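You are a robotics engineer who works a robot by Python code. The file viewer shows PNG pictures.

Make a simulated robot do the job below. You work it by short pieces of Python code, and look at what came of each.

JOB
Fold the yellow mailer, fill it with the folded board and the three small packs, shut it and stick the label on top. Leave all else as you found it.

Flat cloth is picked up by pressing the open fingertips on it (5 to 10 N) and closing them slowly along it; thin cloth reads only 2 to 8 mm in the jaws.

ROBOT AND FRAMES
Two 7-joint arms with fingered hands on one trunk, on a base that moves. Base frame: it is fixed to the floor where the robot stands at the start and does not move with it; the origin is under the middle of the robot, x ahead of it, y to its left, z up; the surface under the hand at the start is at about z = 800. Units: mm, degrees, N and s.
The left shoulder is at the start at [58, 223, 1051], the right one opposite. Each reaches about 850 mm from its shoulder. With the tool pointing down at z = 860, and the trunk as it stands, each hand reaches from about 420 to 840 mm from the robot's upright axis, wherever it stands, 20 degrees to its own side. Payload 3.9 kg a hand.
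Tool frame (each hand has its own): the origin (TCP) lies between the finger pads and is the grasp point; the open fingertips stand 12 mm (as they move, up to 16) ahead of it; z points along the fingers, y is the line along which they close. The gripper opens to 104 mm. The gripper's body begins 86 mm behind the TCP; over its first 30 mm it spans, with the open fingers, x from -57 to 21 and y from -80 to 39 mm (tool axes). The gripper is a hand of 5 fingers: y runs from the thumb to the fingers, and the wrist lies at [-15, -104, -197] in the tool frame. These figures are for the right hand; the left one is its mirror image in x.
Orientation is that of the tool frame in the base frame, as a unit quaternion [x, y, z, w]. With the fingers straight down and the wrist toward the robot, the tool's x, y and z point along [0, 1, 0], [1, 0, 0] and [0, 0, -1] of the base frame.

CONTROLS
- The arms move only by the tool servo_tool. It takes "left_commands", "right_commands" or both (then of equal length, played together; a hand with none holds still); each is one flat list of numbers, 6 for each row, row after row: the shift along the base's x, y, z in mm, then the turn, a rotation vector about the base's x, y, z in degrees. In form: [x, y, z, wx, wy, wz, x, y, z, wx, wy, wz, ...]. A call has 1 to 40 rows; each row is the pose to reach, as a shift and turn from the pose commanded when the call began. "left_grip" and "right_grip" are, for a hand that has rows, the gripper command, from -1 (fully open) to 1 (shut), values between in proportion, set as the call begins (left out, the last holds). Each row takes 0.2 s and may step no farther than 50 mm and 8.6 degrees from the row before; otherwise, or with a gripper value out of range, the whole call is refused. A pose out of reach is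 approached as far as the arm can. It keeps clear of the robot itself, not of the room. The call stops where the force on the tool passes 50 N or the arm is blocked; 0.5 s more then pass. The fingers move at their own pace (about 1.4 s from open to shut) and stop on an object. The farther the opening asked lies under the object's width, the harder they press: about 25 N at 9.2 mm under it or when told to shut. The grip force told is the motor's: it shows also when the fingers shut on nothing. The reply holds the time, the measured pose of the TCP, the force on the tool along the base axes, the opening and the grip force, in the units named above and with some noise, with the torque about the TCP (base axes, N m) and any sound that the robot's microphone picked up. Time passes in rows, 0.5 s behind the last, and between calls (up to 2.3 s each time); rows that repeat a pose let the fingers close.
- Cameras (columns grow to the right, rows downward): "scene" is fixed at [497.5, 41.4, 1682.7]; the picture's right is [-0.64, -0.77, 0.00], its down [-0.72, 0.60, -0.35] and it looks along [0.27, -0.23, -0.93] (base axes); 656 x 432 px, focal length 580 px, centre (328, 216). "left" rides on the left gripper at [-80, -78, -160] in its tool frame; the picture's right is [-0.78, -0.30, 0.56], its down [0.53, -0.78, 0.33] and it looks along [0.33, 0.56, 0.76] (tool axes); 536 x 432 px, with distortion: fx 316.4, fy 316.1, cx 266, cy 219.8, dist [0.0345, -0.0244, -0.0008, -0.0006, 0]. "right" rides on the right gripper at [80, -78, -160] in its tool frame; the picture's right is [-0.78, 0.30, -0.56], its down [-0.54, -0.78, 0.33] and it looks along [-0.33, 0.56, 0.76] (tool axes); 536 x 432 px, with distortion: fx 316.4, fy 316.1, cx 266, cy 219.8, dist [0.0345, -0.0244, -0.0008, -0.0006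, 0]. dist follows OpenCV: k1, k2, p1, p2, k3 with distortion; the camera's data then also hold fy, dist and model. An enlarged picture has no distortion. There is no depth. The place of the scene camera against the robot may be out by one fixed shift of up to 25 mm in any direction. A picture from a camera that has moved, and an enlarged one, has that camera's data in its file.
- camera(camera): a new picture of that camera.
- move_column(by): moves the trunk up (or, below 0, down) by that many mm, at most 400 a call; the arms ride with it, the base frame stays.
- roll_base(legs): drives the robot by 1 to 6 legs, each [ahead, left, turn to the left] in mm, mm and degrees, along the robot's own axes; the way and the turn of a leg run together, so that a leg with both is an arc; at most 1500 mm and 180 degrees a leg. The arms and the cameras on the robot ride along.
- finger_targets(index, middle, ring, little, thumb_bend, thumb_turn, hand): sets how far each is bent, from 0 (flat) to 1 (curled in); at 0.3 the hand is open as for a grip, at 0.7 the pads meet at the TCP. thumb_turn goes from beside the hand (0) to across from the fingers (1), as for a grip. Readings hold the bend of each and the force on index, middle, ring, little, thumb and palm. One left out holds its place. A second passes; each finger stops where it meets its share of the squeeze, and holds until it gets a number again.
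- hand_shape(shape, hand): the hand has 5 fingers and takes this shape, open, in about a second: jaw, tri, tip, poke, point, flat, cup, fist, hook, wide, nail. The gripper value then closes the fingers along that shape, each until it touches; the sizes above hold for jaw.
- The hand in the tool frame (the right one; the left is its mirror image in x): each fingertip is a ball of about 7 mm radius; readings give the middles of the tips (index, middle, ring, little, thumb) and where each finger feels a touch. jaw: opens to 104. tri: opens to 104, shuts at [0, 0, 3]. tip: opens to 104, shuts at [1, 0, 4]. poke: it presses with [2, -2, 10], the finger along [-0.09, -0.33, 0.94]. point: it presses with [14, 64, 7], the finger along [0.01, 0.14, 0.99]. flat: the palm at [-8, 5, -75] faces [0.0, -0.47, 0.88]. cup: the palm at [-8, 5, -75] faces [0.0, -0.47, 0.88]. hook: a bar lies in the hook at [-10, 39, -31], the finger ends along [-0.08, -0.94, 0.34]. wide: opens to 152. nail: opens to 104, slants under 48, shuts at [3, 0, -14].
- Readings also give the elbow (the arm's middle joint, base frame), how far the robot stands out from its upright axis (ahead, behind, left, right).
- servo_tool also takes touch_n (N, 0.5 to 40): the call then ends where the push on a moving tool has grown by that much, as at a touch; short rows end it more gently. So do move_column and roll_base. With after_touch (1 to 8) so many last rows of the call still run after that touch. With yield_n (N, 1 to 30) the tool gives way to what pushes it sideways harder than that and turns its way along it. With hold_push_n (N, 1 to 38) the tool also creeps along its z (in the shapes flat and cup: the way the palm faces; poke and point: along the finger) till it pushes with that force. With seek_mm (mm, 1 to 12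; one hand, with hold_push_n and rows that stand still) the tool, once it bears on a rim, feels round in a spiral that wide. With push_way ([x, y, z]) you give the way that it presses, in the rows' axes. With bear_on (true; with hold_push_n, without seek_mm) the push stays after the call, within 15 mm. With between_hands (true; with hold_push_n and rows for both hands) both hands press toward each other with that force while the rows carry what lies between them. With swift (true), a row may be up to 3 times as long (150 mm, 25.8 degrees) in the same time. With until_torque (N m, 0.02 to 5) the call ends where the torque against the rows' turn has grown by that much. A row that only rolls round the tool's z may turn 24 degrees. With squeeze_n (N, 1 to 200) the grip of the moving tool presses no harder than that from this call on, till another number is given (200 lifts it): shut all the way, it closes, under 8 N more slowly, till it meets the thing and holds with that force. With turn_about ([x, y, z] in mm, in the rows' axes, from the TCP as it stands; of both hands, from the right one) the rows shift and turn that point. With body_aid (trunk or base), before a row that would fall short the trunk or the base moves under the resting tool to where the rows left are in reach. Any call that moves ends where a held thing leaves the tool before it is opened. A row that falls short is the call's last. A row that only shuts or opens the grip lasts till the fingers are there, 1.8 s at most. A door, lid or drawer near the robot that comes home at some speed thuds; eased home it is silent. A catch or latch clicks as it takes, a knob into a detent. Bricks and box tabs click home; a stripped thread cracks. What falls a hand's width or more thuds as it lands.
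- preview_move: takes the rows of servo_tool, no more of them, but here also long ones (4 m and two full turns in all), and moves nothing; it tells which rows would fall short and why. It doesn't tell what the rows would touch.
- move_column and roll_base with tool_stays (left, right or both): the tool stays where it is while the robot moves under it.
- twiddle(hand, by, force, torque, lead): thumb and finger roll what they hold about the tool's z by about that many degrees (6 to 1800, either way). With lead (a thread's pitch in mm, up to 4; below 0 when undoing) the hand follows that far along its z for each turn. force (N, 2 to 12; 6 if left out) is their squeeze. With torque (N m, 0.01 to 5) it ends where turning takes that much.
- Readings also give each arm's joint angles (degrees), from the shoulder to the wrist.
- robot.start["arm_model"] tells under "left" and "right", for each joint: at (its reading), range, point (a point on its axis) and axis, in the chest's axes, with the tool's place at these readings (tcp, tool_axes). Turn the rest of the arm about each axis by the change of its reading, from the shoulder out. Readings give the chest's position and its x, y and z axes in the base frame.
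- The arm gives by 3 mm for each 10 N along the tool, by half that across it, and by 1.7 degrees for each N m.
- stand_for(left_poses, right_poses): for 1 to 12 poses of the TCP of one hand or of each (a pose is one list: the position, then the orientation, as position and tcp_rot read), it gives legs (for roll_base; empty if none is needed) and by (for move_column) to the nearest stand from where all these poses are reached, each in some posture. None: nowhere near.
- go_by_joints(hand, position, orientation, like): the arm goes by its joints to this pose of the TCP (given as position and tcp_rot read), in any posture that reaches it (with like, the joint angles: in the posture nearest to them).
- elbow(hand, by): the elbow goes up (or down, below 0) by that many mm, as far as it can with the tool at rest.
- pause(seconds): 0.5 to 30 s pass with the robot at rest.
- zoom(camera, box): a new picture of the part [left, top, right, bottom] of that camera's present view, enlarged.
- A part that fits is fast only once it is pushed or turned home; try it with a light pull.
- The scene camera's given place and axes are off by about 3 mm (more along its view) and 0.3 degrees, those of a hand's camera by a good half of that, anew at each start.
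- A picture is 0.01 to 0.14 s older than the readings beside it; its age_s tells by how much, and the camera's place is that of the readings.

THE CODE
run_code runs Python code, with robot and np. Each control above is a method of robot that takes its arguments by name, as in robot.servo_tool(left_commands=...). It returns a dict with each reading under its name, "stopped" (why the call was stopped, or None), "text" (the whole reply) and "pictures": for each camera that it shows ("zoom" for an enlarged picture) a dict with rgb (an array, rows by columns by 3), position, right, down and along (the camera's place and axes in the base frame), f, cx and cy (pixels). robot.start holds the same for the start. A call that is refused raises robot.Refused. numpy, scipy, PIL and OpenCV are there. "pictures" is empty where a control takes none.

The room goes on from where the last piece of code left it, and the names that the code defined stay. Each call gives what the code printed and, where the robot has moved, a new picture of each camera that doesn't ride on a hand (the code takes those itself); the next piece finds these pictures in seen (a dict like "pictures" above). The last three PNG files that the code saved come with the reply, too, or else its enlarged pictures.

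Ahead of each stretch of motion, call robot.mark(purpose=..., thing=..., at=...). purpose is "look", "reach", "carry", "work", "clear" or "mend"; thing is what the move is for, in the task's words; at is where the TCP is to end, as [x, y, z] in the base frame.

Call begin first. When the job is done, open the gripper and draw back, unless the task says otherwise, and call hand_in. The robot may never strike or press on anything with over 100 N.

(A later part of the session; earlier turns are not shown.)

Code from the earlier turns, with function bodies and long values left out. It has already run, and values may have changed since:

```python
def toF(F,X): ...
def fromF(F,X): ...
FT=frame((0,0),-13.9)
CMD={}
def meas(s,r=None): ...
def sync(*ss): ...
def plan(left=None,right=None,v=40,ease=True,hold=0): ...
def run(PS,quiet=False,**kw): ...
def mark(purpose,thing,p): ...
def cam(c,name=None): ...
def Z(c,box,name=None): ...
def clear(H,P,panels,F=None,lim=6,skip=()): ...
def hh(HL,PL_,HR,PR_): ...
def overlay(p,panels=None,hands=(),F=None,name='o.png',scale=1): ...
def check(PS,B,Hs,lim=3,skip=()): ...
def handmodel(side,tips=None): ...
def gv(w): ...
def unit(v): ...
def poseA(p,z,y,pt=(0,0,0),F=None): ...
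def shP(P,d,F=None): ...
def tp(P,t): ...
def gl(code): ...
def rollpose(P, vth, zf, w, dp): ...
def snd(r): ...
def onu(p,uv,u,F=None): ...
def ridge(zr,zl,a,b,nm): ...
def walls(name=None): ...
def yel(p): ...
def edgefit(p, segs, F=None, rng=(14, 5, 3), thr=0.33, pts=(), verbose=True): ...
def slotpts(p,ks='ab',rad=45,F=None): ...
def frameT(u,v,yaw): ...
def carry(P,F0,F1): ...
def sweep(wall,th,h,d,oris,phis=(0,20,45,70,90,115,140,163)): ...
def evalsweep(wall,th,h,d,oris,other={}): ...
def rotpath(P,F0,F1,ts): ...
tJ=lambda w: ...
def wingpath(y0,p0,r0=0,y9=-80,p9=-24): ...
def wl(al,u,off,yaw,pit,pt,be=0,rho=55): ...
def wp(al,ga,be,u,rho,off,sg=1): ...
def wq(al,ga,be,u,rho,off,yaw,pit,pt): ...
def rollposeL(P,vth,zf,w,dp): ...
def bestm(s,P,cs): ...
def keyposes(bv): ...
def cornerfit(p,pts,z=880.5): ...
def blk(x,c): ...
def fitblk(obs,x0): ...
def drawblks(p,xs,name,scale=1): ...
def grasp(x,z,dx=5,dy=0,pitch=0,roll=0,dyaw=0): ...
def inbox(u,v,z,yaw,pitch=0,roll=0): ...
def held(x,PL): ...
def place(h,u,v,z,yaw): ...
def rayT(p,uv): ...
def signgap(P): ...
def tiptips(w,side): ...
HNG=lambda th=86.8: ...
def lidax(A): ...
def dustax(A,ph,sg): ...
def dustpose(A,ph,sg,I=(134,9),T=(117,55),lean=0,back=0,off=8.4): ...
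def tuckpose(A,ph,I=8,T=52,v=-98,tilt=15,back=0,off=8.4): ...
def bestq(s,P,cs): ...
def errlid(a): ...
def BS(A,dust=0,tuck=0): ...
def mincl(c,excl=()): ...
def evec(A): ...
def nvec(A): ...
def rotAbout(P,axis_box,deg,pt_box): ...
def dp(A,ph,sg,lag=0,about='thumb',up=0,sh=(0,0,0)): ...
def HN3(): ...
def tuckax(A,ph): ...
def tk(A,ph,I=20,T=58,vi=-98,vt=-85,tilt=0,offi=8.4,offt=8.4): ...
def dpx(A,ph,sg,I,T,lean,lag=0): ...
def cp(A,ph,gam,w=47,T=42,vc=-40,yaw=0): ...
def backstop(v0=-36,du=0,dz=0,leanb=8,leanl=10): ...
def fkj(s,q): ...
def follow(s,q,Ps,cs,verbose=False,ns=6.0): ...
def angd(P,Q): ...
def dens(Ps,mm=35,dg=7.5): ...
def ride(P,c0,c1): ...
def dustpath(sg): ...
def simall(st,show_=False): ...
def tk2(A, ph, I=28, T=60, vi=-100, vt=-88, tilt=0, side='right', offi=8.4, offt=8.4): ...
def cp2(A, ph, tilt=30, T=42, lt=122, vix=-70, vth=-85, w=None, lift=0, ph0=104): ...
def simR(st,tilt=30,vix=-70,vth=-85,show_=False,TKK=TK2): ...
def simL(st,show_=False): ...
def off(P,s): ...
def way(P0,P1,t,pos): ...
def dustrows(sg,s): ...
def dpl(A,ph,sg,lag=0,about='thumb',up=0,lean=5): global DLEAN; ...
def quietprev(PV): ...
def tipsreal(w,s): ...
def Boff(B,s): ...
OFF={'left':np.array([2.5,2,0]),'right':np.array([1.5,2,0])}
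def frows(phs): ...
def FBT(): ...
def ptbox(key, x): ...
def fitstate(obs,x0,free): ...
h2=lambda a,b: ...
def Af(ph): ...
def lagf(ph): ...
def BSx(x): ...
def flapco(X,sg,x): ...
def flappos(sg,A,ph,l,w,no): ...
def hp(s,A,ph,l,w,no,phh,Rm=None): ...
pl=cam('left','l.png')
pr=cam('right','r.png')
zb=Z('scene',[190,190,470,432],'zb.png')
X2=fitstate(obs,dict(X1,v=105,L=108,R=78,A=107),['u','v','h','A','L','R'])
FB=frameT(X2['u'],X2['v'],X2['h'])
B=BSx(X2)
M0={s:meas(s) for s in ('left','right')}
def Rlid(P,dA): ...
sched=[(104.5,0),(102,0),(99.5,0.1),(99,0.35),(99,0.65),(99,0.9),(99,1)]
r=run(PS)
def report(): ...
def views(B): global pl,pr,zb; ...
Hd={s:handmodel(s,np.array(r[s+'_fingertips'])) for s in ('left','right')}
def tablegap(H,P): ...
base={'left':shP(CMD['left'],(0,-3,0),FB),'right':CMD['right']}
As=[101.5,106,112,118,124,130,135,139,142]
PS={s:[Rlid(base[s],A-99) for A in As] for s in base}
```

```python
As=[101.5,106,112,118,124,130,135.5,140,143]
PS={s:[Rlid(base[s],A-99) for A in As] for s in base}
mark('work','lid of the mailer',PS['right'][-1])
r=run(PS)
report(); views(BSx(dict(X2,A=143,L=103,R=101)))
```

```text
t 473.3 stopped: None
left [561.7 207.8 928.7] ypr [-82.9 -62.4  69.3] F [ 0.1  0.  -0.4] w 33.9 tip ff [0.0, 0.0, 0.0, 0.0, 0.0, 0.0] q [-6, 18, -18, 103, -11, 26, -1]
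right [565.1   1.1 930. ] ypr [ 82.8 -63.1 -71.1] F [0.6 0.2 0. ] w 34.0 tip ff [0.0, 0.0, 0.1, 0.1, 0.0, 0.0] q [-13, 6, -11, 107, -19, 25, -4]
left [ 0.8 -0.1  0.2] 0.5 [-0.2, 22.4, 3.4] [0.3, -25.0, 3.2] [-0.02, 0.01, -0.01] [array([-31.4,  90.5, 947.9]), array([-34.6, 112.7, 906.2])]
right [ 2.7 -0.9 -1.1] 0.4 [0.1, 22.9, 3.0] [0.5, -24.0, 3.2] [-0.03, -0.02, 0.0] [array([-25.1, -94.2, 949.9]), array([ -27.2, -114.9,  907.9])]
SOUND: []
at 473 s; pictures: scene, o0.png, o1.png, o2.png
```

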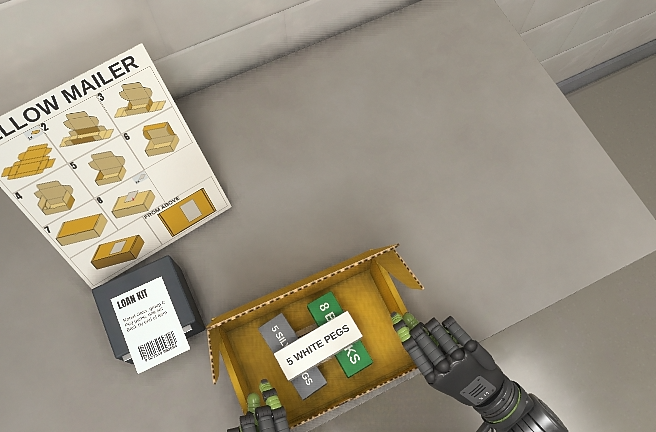

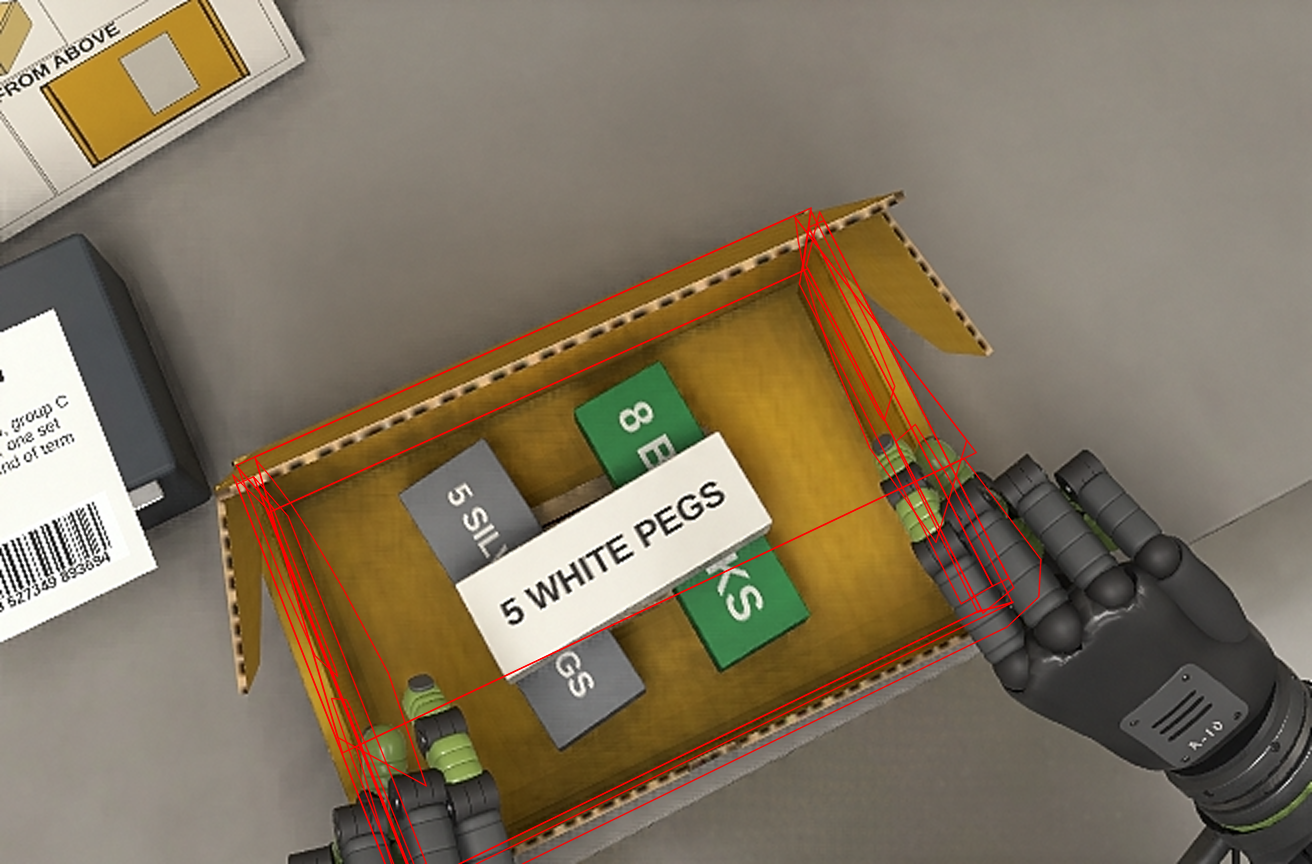

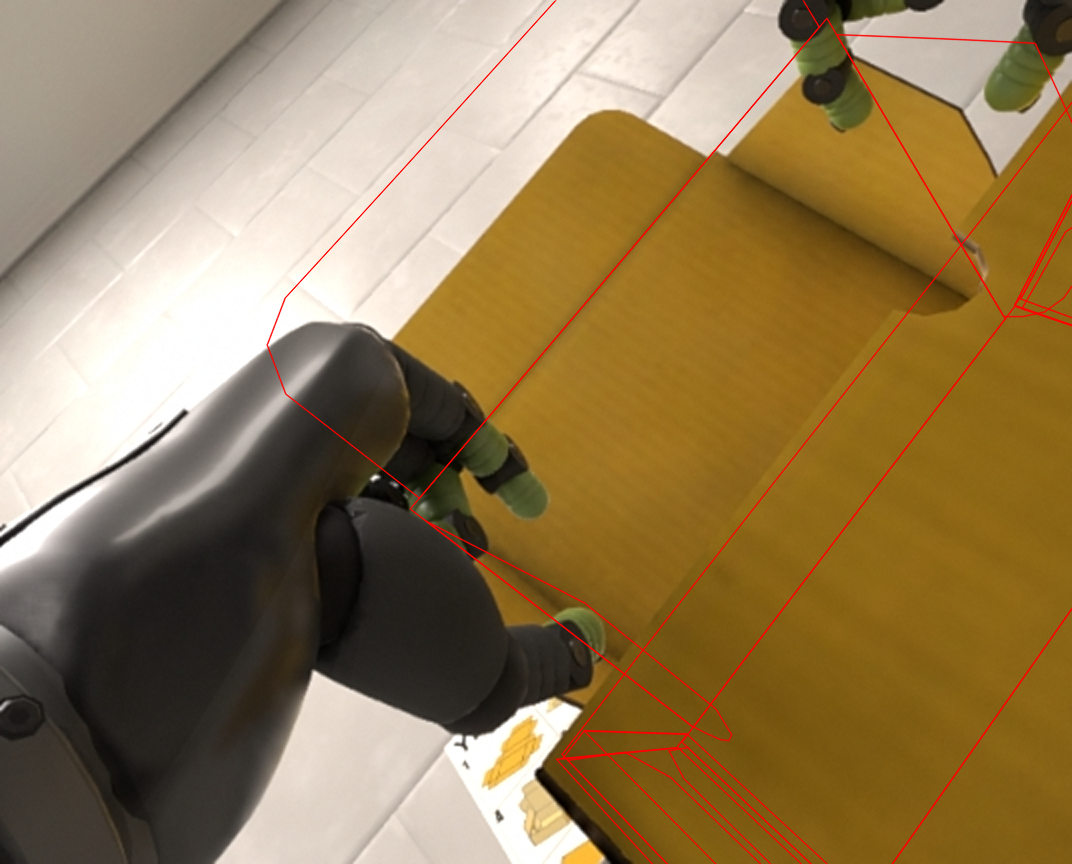

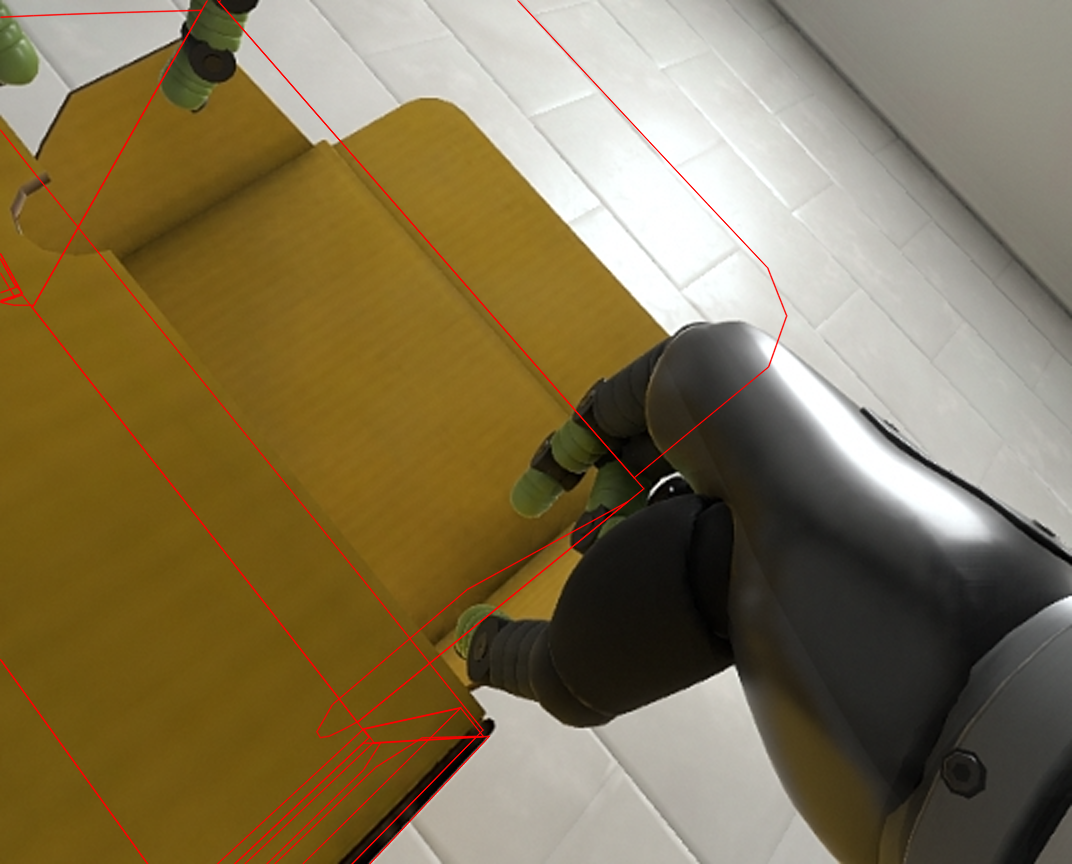

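```python
obs=[(zb,None,('dust',-1,70,68),h2(946,351)),(zb,None,('dust',-1,128,68),h2(990,353)),(zb,None,('dust',-1,153,0),h2(885,214)),(zb,None,('lid',0,116.7),h2(236,461)),
     (zb,None,('dust',1,128,68),h2(244,692)),(zb,None,('dust',1,70,68),h2(257,666)),(zb,None,('dust',1,153,0),h2(222,499)),
     (pl,'left',('dust',-1,70,68),h2(963,107)),(pl,'left',('lid',159,-116.7),h2(716,151)),(pl,'left',('fix',(-87,128,880)),h2(537,772)),
     (pr,'right',('dust',1,70,68),h2(70,92)),(pr,'right',('lid',159,116.7),h2(322,141)),(pr,'right',('fix',(-87,-128,880)),h2(494,722))]
X3=fitstate(obs,dict(X2,L=68,R=73,A=106),['u','v','h','A','L','R']); print({k:round(float(v),1) for k,v in X3.items()})
FB=frameT(X3['u'],X3['v'],X3['h'])
B=BSx(X3)
overlay(zb,B,[],F=FB,name='o0.png',scale=2)
z1=Z('scene',[350,225,440,305],'z1.png'); z2=Z('scene',[185,300,275,390],'z2.png')
```

```text
[[0.8, -0.2], [0.8, 0.9], [-2.1, -3.2], [5.8, -2.5], [0.4, 1.5], [0.1, -0.7], [-2.0, -1.8], [-0.1, 1.2], [-0.7, -1.6], [-0.5, 0.4], [-0.4, -0.4], [2.1, -4.2], [-0.1, 0.2]]
{'u': 595.7, 'v': 107.8, 'h': -1.7, 'A': 107.0, 'L': 73.9, 'R': 71.6, 'T': 0.0}
at 473 s; pictures: o0.png, z1.png, z2.png
```

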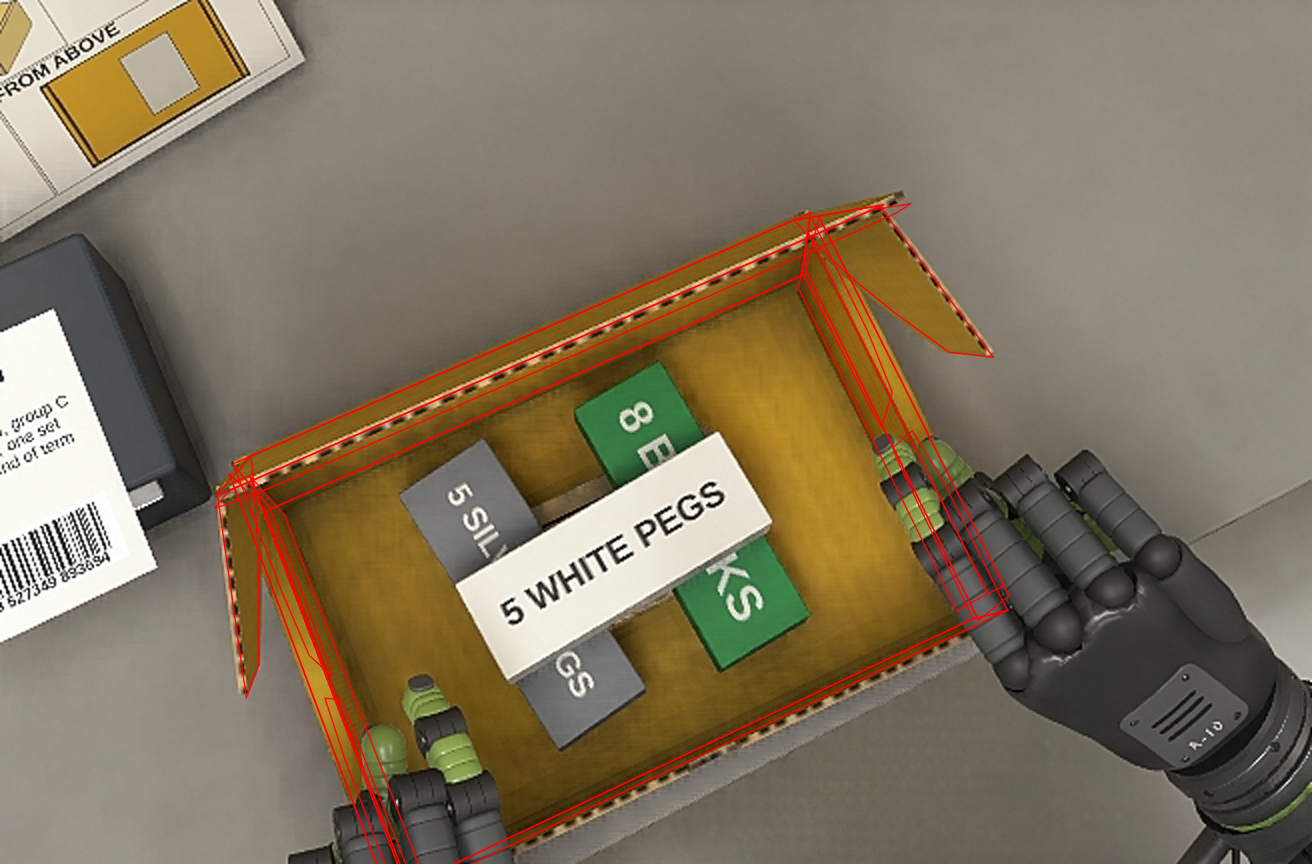

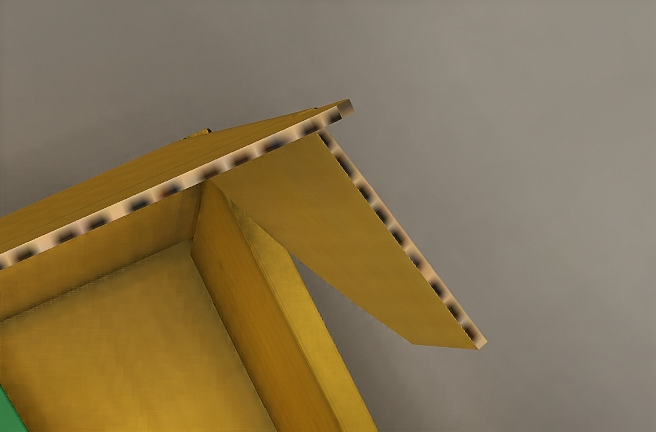

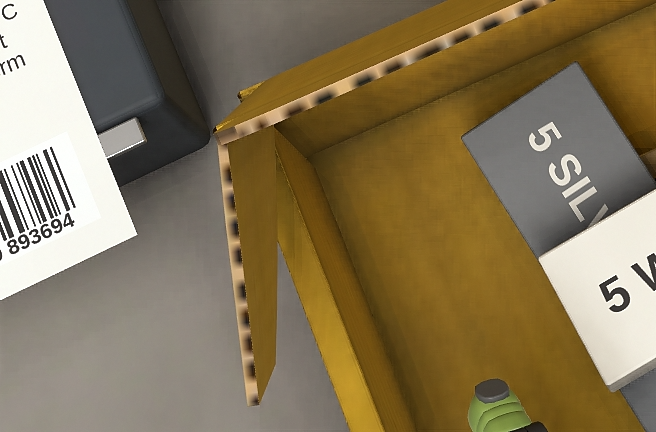

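```python
sync('left','right')
def cg(s,A,ph,tau,lt=108,wt=42,li=128,vi=98,gap=0,ph0=99,out=0):
    sg=1 if s=='left' else -1; e,n=evec(A),nvec(A)
    pt0=flappos(sg,A,ph0,lt,wt,-8.6); pi=HN3()+li*e+np.array([0,sg*vi,0])-(8.6+gap)*n
    y=unit(pi-pt0); z=np.array([0,-sg*1.,0]); z=unit(z-y*(z@y)); x=np.cross(y,z); sn=np.sign(x@(-e))
    z=z*np.cos(np.radians(tau))+sn*x*np.sin(np.radians(tau))
    w=np.linalg.norm(pi-pt0)-15
    pt=flappos(sg,A,ph,lt,wt,-8.6)+np.array([0,sg*out,0])
    return poseA(pt,z,y,tiptips(w,s)[4],F=FB),w
_,WC=cg('left',102,99,30); print(WC)
def tipsw(w,s):
    t=tiptips(w,s).copy(); m=1 if s=='right' else -1
    k=np.clip((w-33)/22,0,1)
    t[1:4]=((1-k)*np.array([[-8.7,-4.3,-53],[-25,-5.5,-60],[-36,-6.7,-66]])+k*np.array([[-9.2,-4,-47],[-25,-7.1,-55],[-36,-8,-61]]))*np.array([m,1,1])
    return t
Hc={s:handmodel(s,tipsw(WC,s)) for s in ('left','right')}
for tau in (15,30,45,60):
    for A,ph in ((106,73),(102,99),(143,99)):
        P,w=cg('right',A,ph,tau)
        print(tau,A,ph,clear(Hc['right'],P,BS(A,ph),F=FB,lim=7),'W',np.round(tp(P,(-15,-104,-197))),'cam',np.round(tp(P,(85,-87,-171))),tablegap(Hc['right'],P))
```

```text
43.90847700881855
15 106 73 {'index3-dustR': 5, 'index3-lid': 5, 'thumb2-dustR': 0} W [  -4. -348. 1002.] cam [ -60. -294. 1073.] (148, np.str_('wristjoint'))
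15 102 99 {'index3-lid': 0, 'middle2-dustR': 6, 'middle2-lid': 6, 'thumb2-dustR': 0} W [  -0. -329. 1007.] cam [ -51. -276. 1081.] (153, np.str_('wristjoint'))
15 143 99 {'index3-lid': 0, 'middle2-dustR': 6, 'middle2-lid': 6, 'thumb2-dustR': 0} W [ -63. -329.  920.] cam [-150. -276.  942.] (65, np.str_('wristjoint'))
30 106 73 {'index3-dustR': 5, 'index3-lid': 5, 'thumb2-dustR': 0} W [ -38. -333. 1039.] cam [ -91. -259. 1091.] (166, np.str_('thumb2'))
30 102 99 {'index3-lid': 0, 'middle1-dustR': 6, 'middle1-lid': 6, 'middle2-dustR': 4, 'middle2-lid': 4, 'thumb2-dustR': 0} W [ -32. -314. 1046.] cam [ -80. -240. 1102.] (170, np.str_('thumb2'))
30 143 99 {'index3-lid': 0, 'middle1-dustR': 6, 'middle1-lid': 6, 'middle2-dustR': 4, 'middle2-lid': 4, 'thumb2-dustR': 0} W [-112. -314.  928.] cam [-186. -240.  939.] (76, np.str_('wristjoint'))
45 106 73 {'index3-dustR': 5, 'index3-lid': 5, 'thumb2-dustR': 0} W [ -73. -306. 1067.] cam [-117. -216. 1100.] (166, np.str_('thumb2'))
45 102 99 {'index1-tuck': 6, 'index3-lid': 0, 'middle1-dustR': 2, 'middle1-lid': 2, 'middle2-dustR': 0, 'middle2-lid': 0, 'thumb2-dustR': 0} W [ -65. -287. 1077.] cam [-106. -198. 1112.] (170, np.str_('thumb2'))
45 143 99 {'index1-tuck': 6, 'index3-lid': 0, 'middle1-dustR': 2, 'middle1-lid': 2, 'middle2-dustR': 0, 'middle2-lid': 0, 'thumb2-dustR': 0} W [-157. -287.  930.] cam [-212. -198.  930.] (92, np.str_('wristjoint'))
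60 106 73 {'index3-dustR': 5, 'index3-lid': 5, 'thumb1-dustR': 5, 'thumb2-dustR': 0} W [-105. -269. 1087.] cam [-137. -170. 1097.] (166, np.str_('thumb2'))
60 102 99 {'index1-tuck': -6, 'index2-lid': 5, 'index2-tuck': 4, 'index3-lid': 0, 'middle1-dustR': -2, 'middle1-lid': -2, 'middle1-tuck': 3, 'middle2-dustR': -5, 'middle2-lid': -5, 'middle2-tuck': 4, 'thumb2-dustR': 0} W [ -95. -251. 1098.] cam [-126. -151. 1111.] (170, np.str_('thumb2'))
60 143 99 {'index1-tuck': -6, 'index2-lid': 5, 'index2-tuck': 4, 'index3-lid': 0, 'middle1-dustR': -2, 'middle1-lid': -2, 'middle1-tuck': 3, 'middle2-dustR': -5, 'middle2-lid': -5, 'middle2-tuck': 4, 'thumb2-dustR': 0} W [-194. -251.  926.] cam [-226. -151.  916.] (103, np.str_('thumb1'))
at 473 s; pictures: none, as the robot has not moved
```

```python
CG=dict(lt=108,wt=42,li=128,vi=100)
def cgo(s,A,ph,tau=20,out=0,back=0):
    P,w=cg(s,A,ph,tau,out=out,**CG); return shP(P,OFF[s]-back*nvec(A),FB)
_,WC=cg('left',102,99,20,**CG); print(WC)
WO=WC+8   # a little wider on the way in
Ho={s:handmodel(s,tipsw(WO,s)) for s in ('left','right')}; Hc={s:handmodel(s,tipsw(WC,s)) for s in ('left','right')}
W={}
for s,sg in (('left',1),('right',-1)):
    Pe=cgo(s,107,73,out=14,back=6)
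    c=toF(FB,Pe[0]); print(s,np.round(c),angd(CMD[s],Pe))
    W[s]=[way(CMD[s],Pe,0.35,(-50,sg*165,945)),way(CMD[s],Pe,0.8,(5,sg*185,972)),Pe]
PS=plan(left=W['left'],right=W['right'],v=35); print(len(PS['left']))
check(PS,B,Ho,lim=12)
def stroke(s):
    return [cgo(s,106,73,back=4),cgo(s,103,85,back=3),cgo(s,102,99,back=2)]+[cgo(s,A,99) for A in (108,116,124,132,138,143)]
print(quietprev({s:PS[s]+stroke(s) for s in PS}))
```

```text
43.23841665695239
left [ 48. 147. 992.] 88.27544448358123
right [  47. -143.  992.] 87.86295479910596
17
0 {'left': {'thumb1-front': 9, 'thumb1-frontearL': 8, 'thumb1-innerL': 6, 'thumb1-outerL': 5, 'thumb1-stripL': 5, 'thumb2-frontearL': 8, 'thumb2-innerL': 7, 'thumb2-outerL': 6, 'thumb2-stripL': 6}, 'right': {'thumb1-frontearR': 10, 'thumb1-innerR': 10, 'thumb1-outerR': 7, 'thumb1-stripR': 7, 'thumb2-frontearR': 10, 'thumb2-innerR': 11, 'thumb2-outerR': 7, 'thumb2-stripR': 7}} (162, 'index2', 'index2')
1 {'left': {'thumb1-outerL': 10, 'thumb1-stripL': 10, 'thumb2-outerL': 10, 'thumb2-stripL': 10}, 'right': {}} (183, 'index2', 'index2')
every row is in reach
at 473 s; pictures: scene
```

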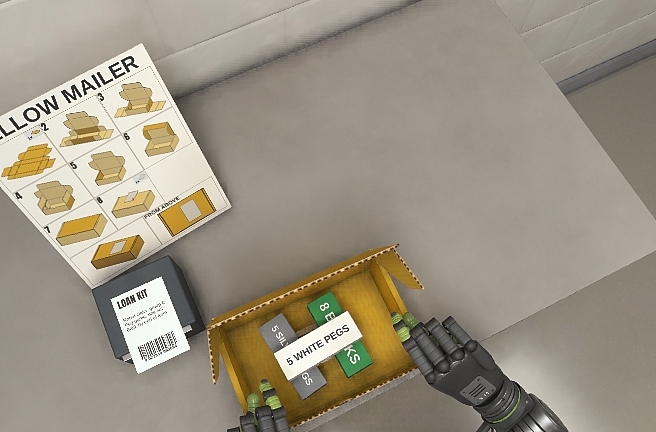

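```python
mark('mend','dust flaps of the mailer',PS['right'][-1])
r=run(PS,left_grip=gv(45),right_grip=gv(45))
report(); views(B)
for s,sg in (('left',1),('right',-1)):
    print(s,[flapco(tp(meas(s),r[s+'_fingertips'][i])-OFF[s],sg,X3) for i in (0,4)], (tp(meas(s),r[s+'_fingertips'][0])-OFF[s]-HN3())@nvec(X3['A']))
```

```text
t 478.0 stopped: None
left [649.1 253.2 991.5] ypr [-25.  -35.8 -55.8] F [ 0.2 -0.7 -0.2] w 44.5 tip ff [0.0, 0.1, 0.0, 0.0, 0.0, 0.0] q [63, 45, -78, 66, -4, 52, 113]
right [637.9 -37.2 992.2] ypr [ 21.9 -35.9  55.7] F [-0.3  0.1 -0.1] w 41.8 tip ff [0.1, 0.1, 0.0, 0.0, 0.0, 0.0] q [54, 57, -72, 88, 4, 31, 105]
left [ 1.3  0.4 -0.7] 0.2 [-0.1, 28.8, 5.2] [-0.4, -30.4, 2.9] [0.0, 0.01, 0.02] [array([  70.3,  133.1, 1006. ]), array([ 26.1, 154. , 972.7])]
right [-0.4 -1.2 -0. ] 0.3 [0.8, 28.9, 4.0] [-0.3, -30.1, 2.7] [-0.04, -0.04, -0.02] [array([  67.2, -130.5, 1007.8]), array([  24.2, -151.2,  973.1])]
SOUND: []
left [array([125.9, -15.3, -19.4]), array([106.9,  40.6, -25. ])] -20.038714219651595
right [array([128.2, -12.7, -20.9]), array([107.6,  42.5, -24.3])] -18.593577624259613
at 478 s; pictures: scene, o0.png, o1.png, o2.png
```

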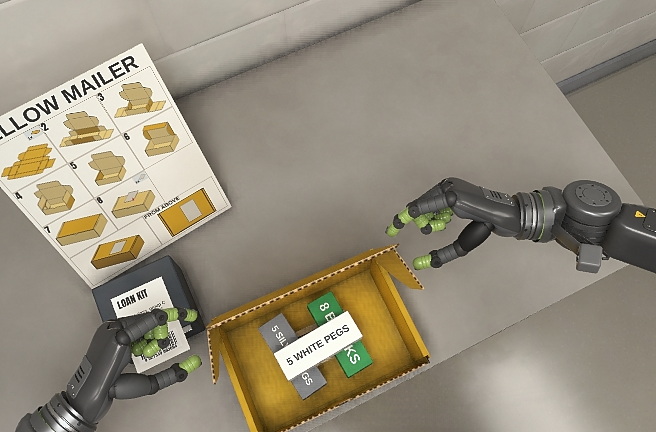

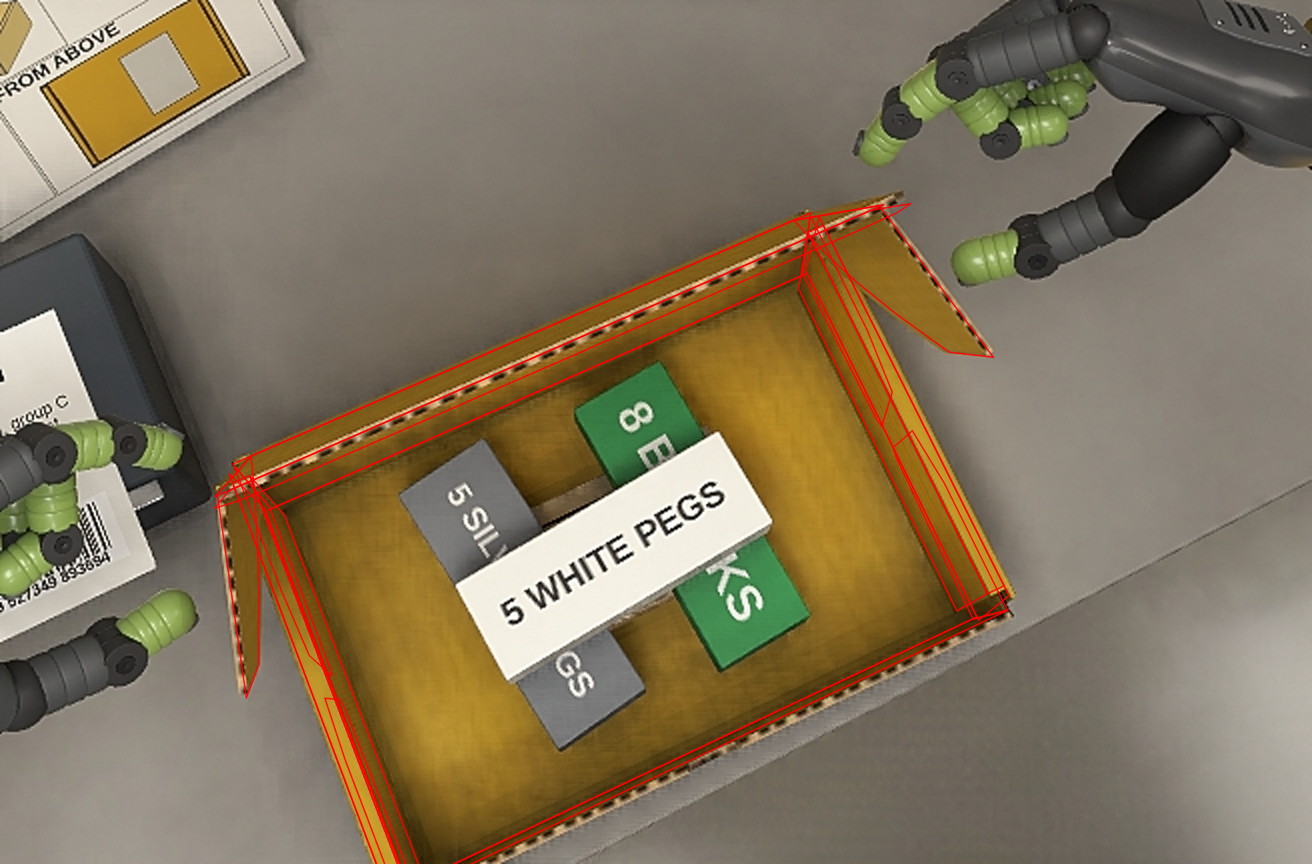

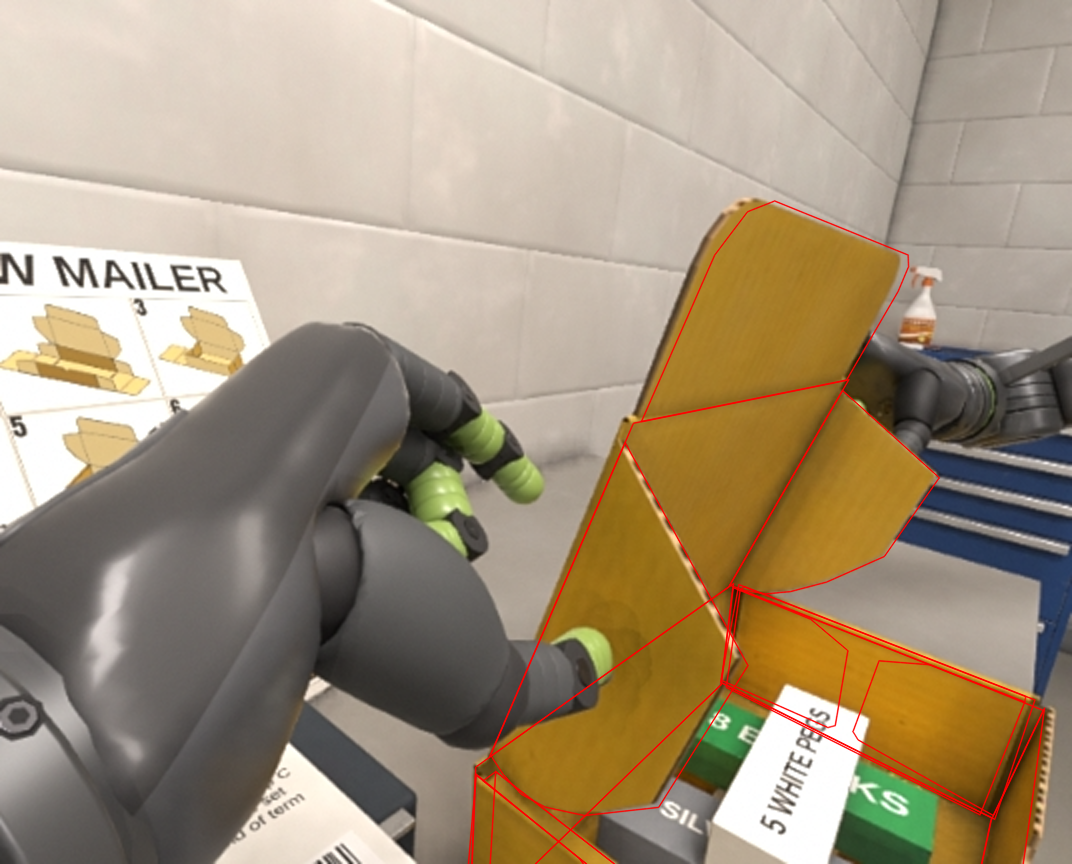

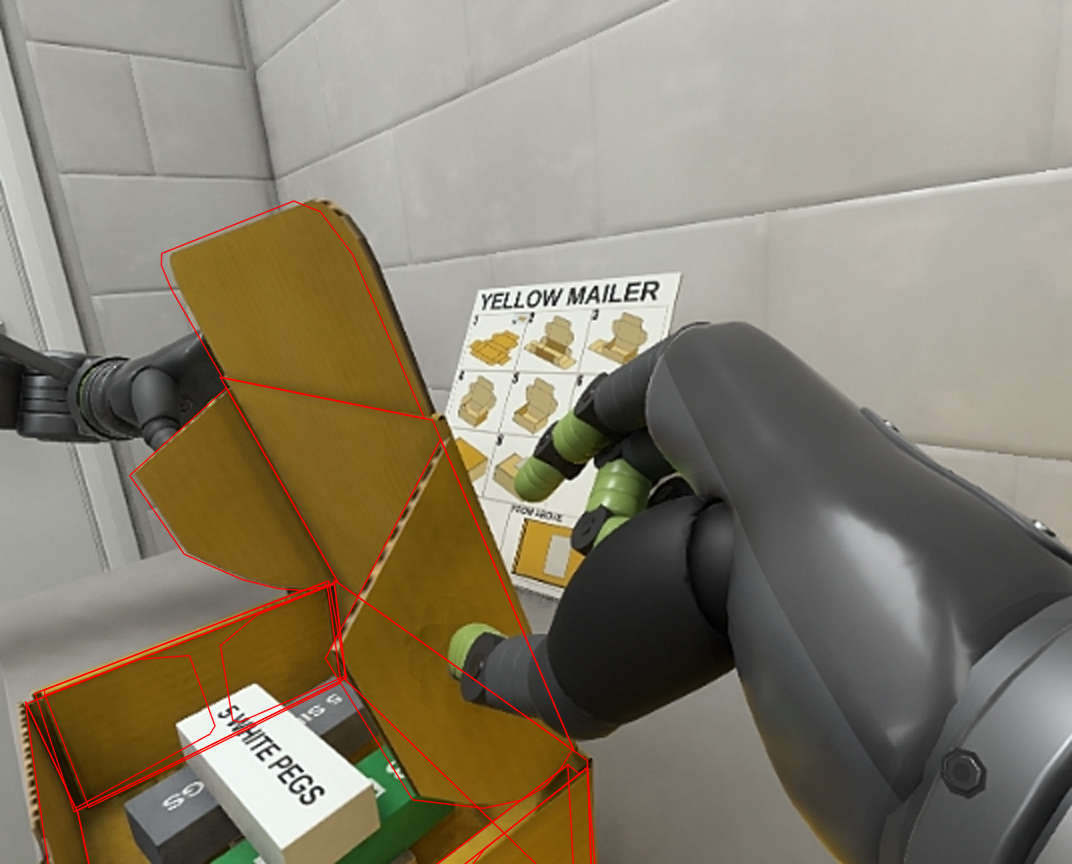

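```python
PS={s:[cgo(s,106.5,73,out=9,back=3),cgo(s,106,73,out=1,back=2),cgo(s,104,79,back=2),cgo(s,102,87,back=2),cgo(s,101,95,back=2),cgo(s,101,100,back=2)] for s in ('left','right')}
print(quietprev(PS))
mark('work','dust flaps of the mailer',PS['right'][-1])
r=run(PS)
X4=dict(X3,A=101.5,L=100,R=100)
report(); views(BSx(X4))
```

```text
every row is in reach
t 480.0 stopped: None
left [649.8 221.8 993.4] ypr [-23.7 -30.6 -58.4] F [-0.   1.7  0.6] w 45.3 tip ff [0.0, 0.0, 0.0, 0.0, 1.8, 0.0] q [65, 44, -80, 69, -4, 46, 120]
right [641.   -1.3 993.5] ypr [ 19.9 -30.2  58.8] F [ 0.6 -2.7 -1.5] w 43.2 tip ff [0.1, 0.1, 0.0, 0.1, 2.1, 0.0] q [58, 54, -77, 89, 4, 26, 112]
  > left_touch: [-, -, -, -, [-4.0, -31.9, 12.0]]
  > right_touch: [-, -, -, -, [1.8, -30.5, 10.6]]
left [ 0.   2.3 -0.7] 0.3 [-0.1, 28.8, 5.2] [-0.4, -30.4, 2.9] [0.0, 0.01, -0.07] [array([  73.3,  101.6, 1005.8]), array([ 26. , 122.7, 976.9])]
right [-1.3  1.6 -0.6] 0.3 [0.8, 28.9, 4.0] [-1.2, -29.8, 3.1] [-0.05, -0.04, 0.03] [array([  70.9,  -94.6, 1006.8]), array([  24.9, -114.8,  976.3])]
SOUND: []
at 480 s; pictures: scene, o0.png, o1.png, o2.png
```

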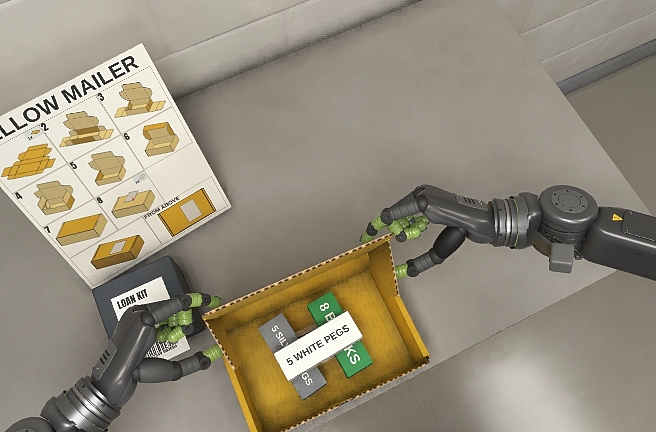

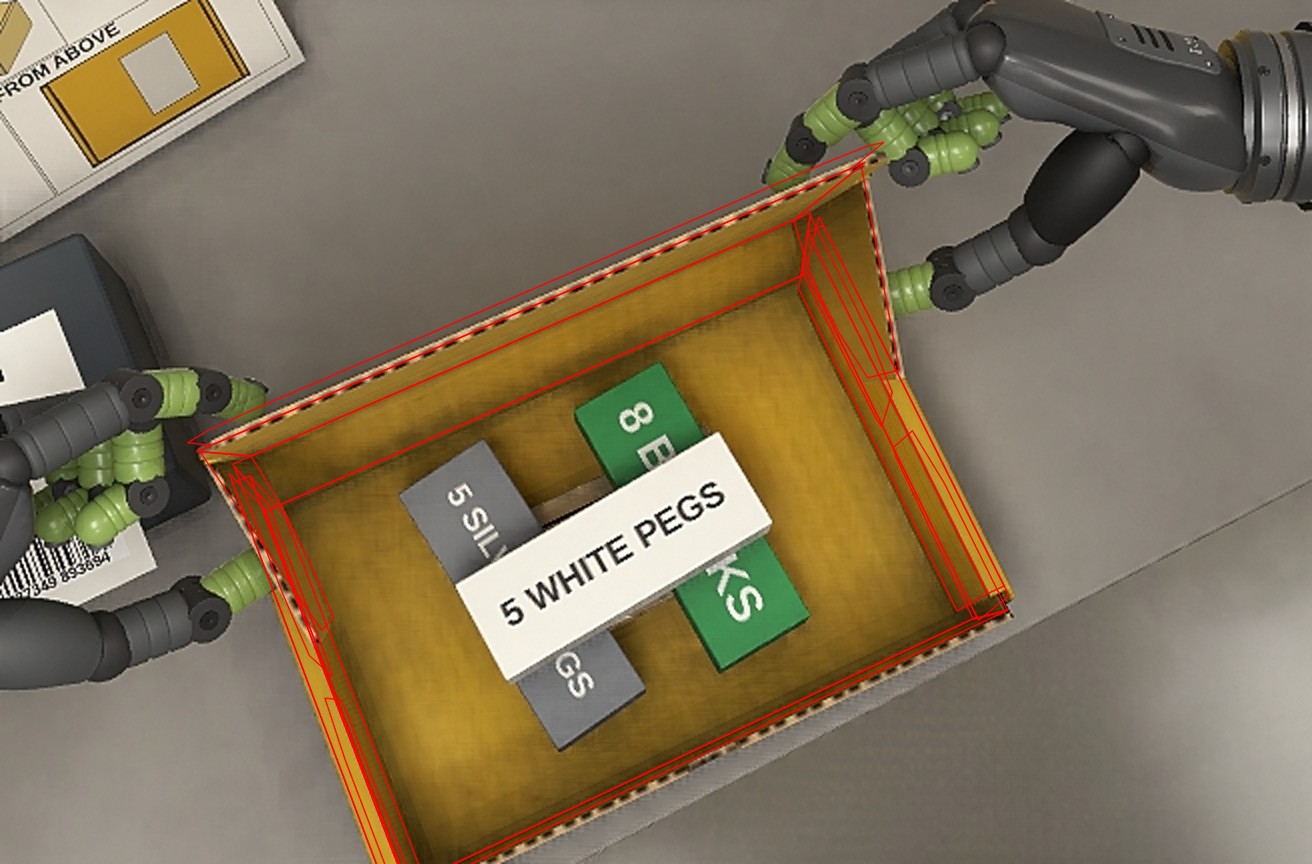

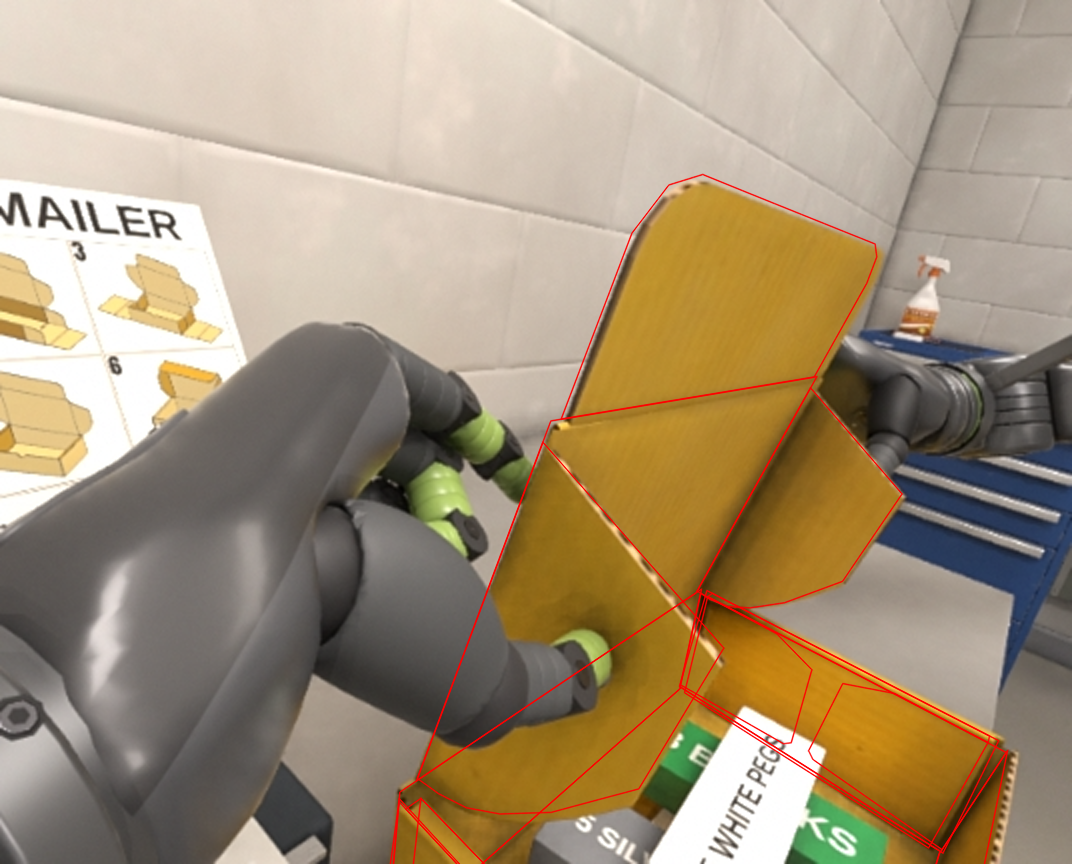

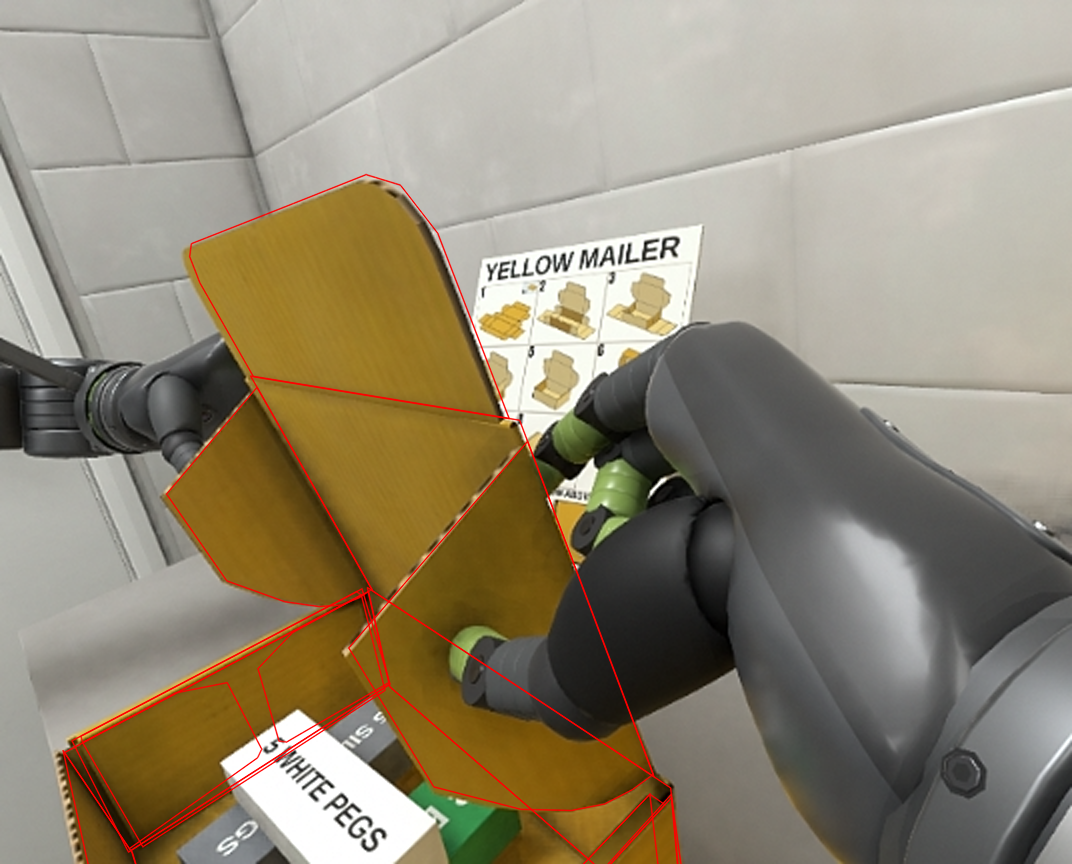

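```python
def cgl(s,A,rad,ph=100): return shP(cgo(s,A,ph),-rad*evec(A),FB)
PS={s:[cgl(s,102.5,0.5),cgl(s,106,2),cgl(s,111,3),cgl(s,117,3),cgl(s,122,3),cgl(s,125,3)] for s in ('left','right')}
mark('work','lid of the mailer',cgl('right',143,3))
r=run(PS)
X4=dict(X3,A=124,L=100,R=100)
report(); views(BSx(X4))
```

```text
t 481.7 stopped: None
left [606.2 223.4 963. ] ypr [-32.8 -52.1 -44.3] F [0.3 1.8 1. ] w 43.5 tip ff [0.1, 0.1, 0.1, 0.0, 1.5, 0.0] q [49, 46, -67, 76, -2, 49, 88]
right [597.8  -2.8 965.4] ypr [ 30.  -51.8  44.2] F [-0.2 -2.4  1.4] w 43.3 tip ff [0.1, 0.0, 0.0, 0.1, 1.8, 0.1] q [36, 53, -57, 94, 4, 31, 78]
  > left_touch: [-, -, -, -, [-3.6, -30.5, 11.2]]
  > right_touch: [-, -, -, -, [2.8, -30.3, 10.5]]
left [-0.5  2.6 -2.5] 0.3 [-0.1, 28.8, 5.2] [0.2, -29.8, 3.9] [0.07, 0.02, -0.04] [array([ 22.8, 102. , 983.5]), array([ -8. , 121.9, 937.7])]
right [-1.2 -1.2 -0.1] 0.3 [0.8, 28.9, 4.0] [0.6, -30.0, 3.1] [-0.05, 0.03, 0.03] [array([ 20.3, -97.3, 986.7]), array([ -10.7, -117.2,  940.7])]
SOUND: []
at 482 s; pictures: scene, o0.png, o1.png, o2.png
```

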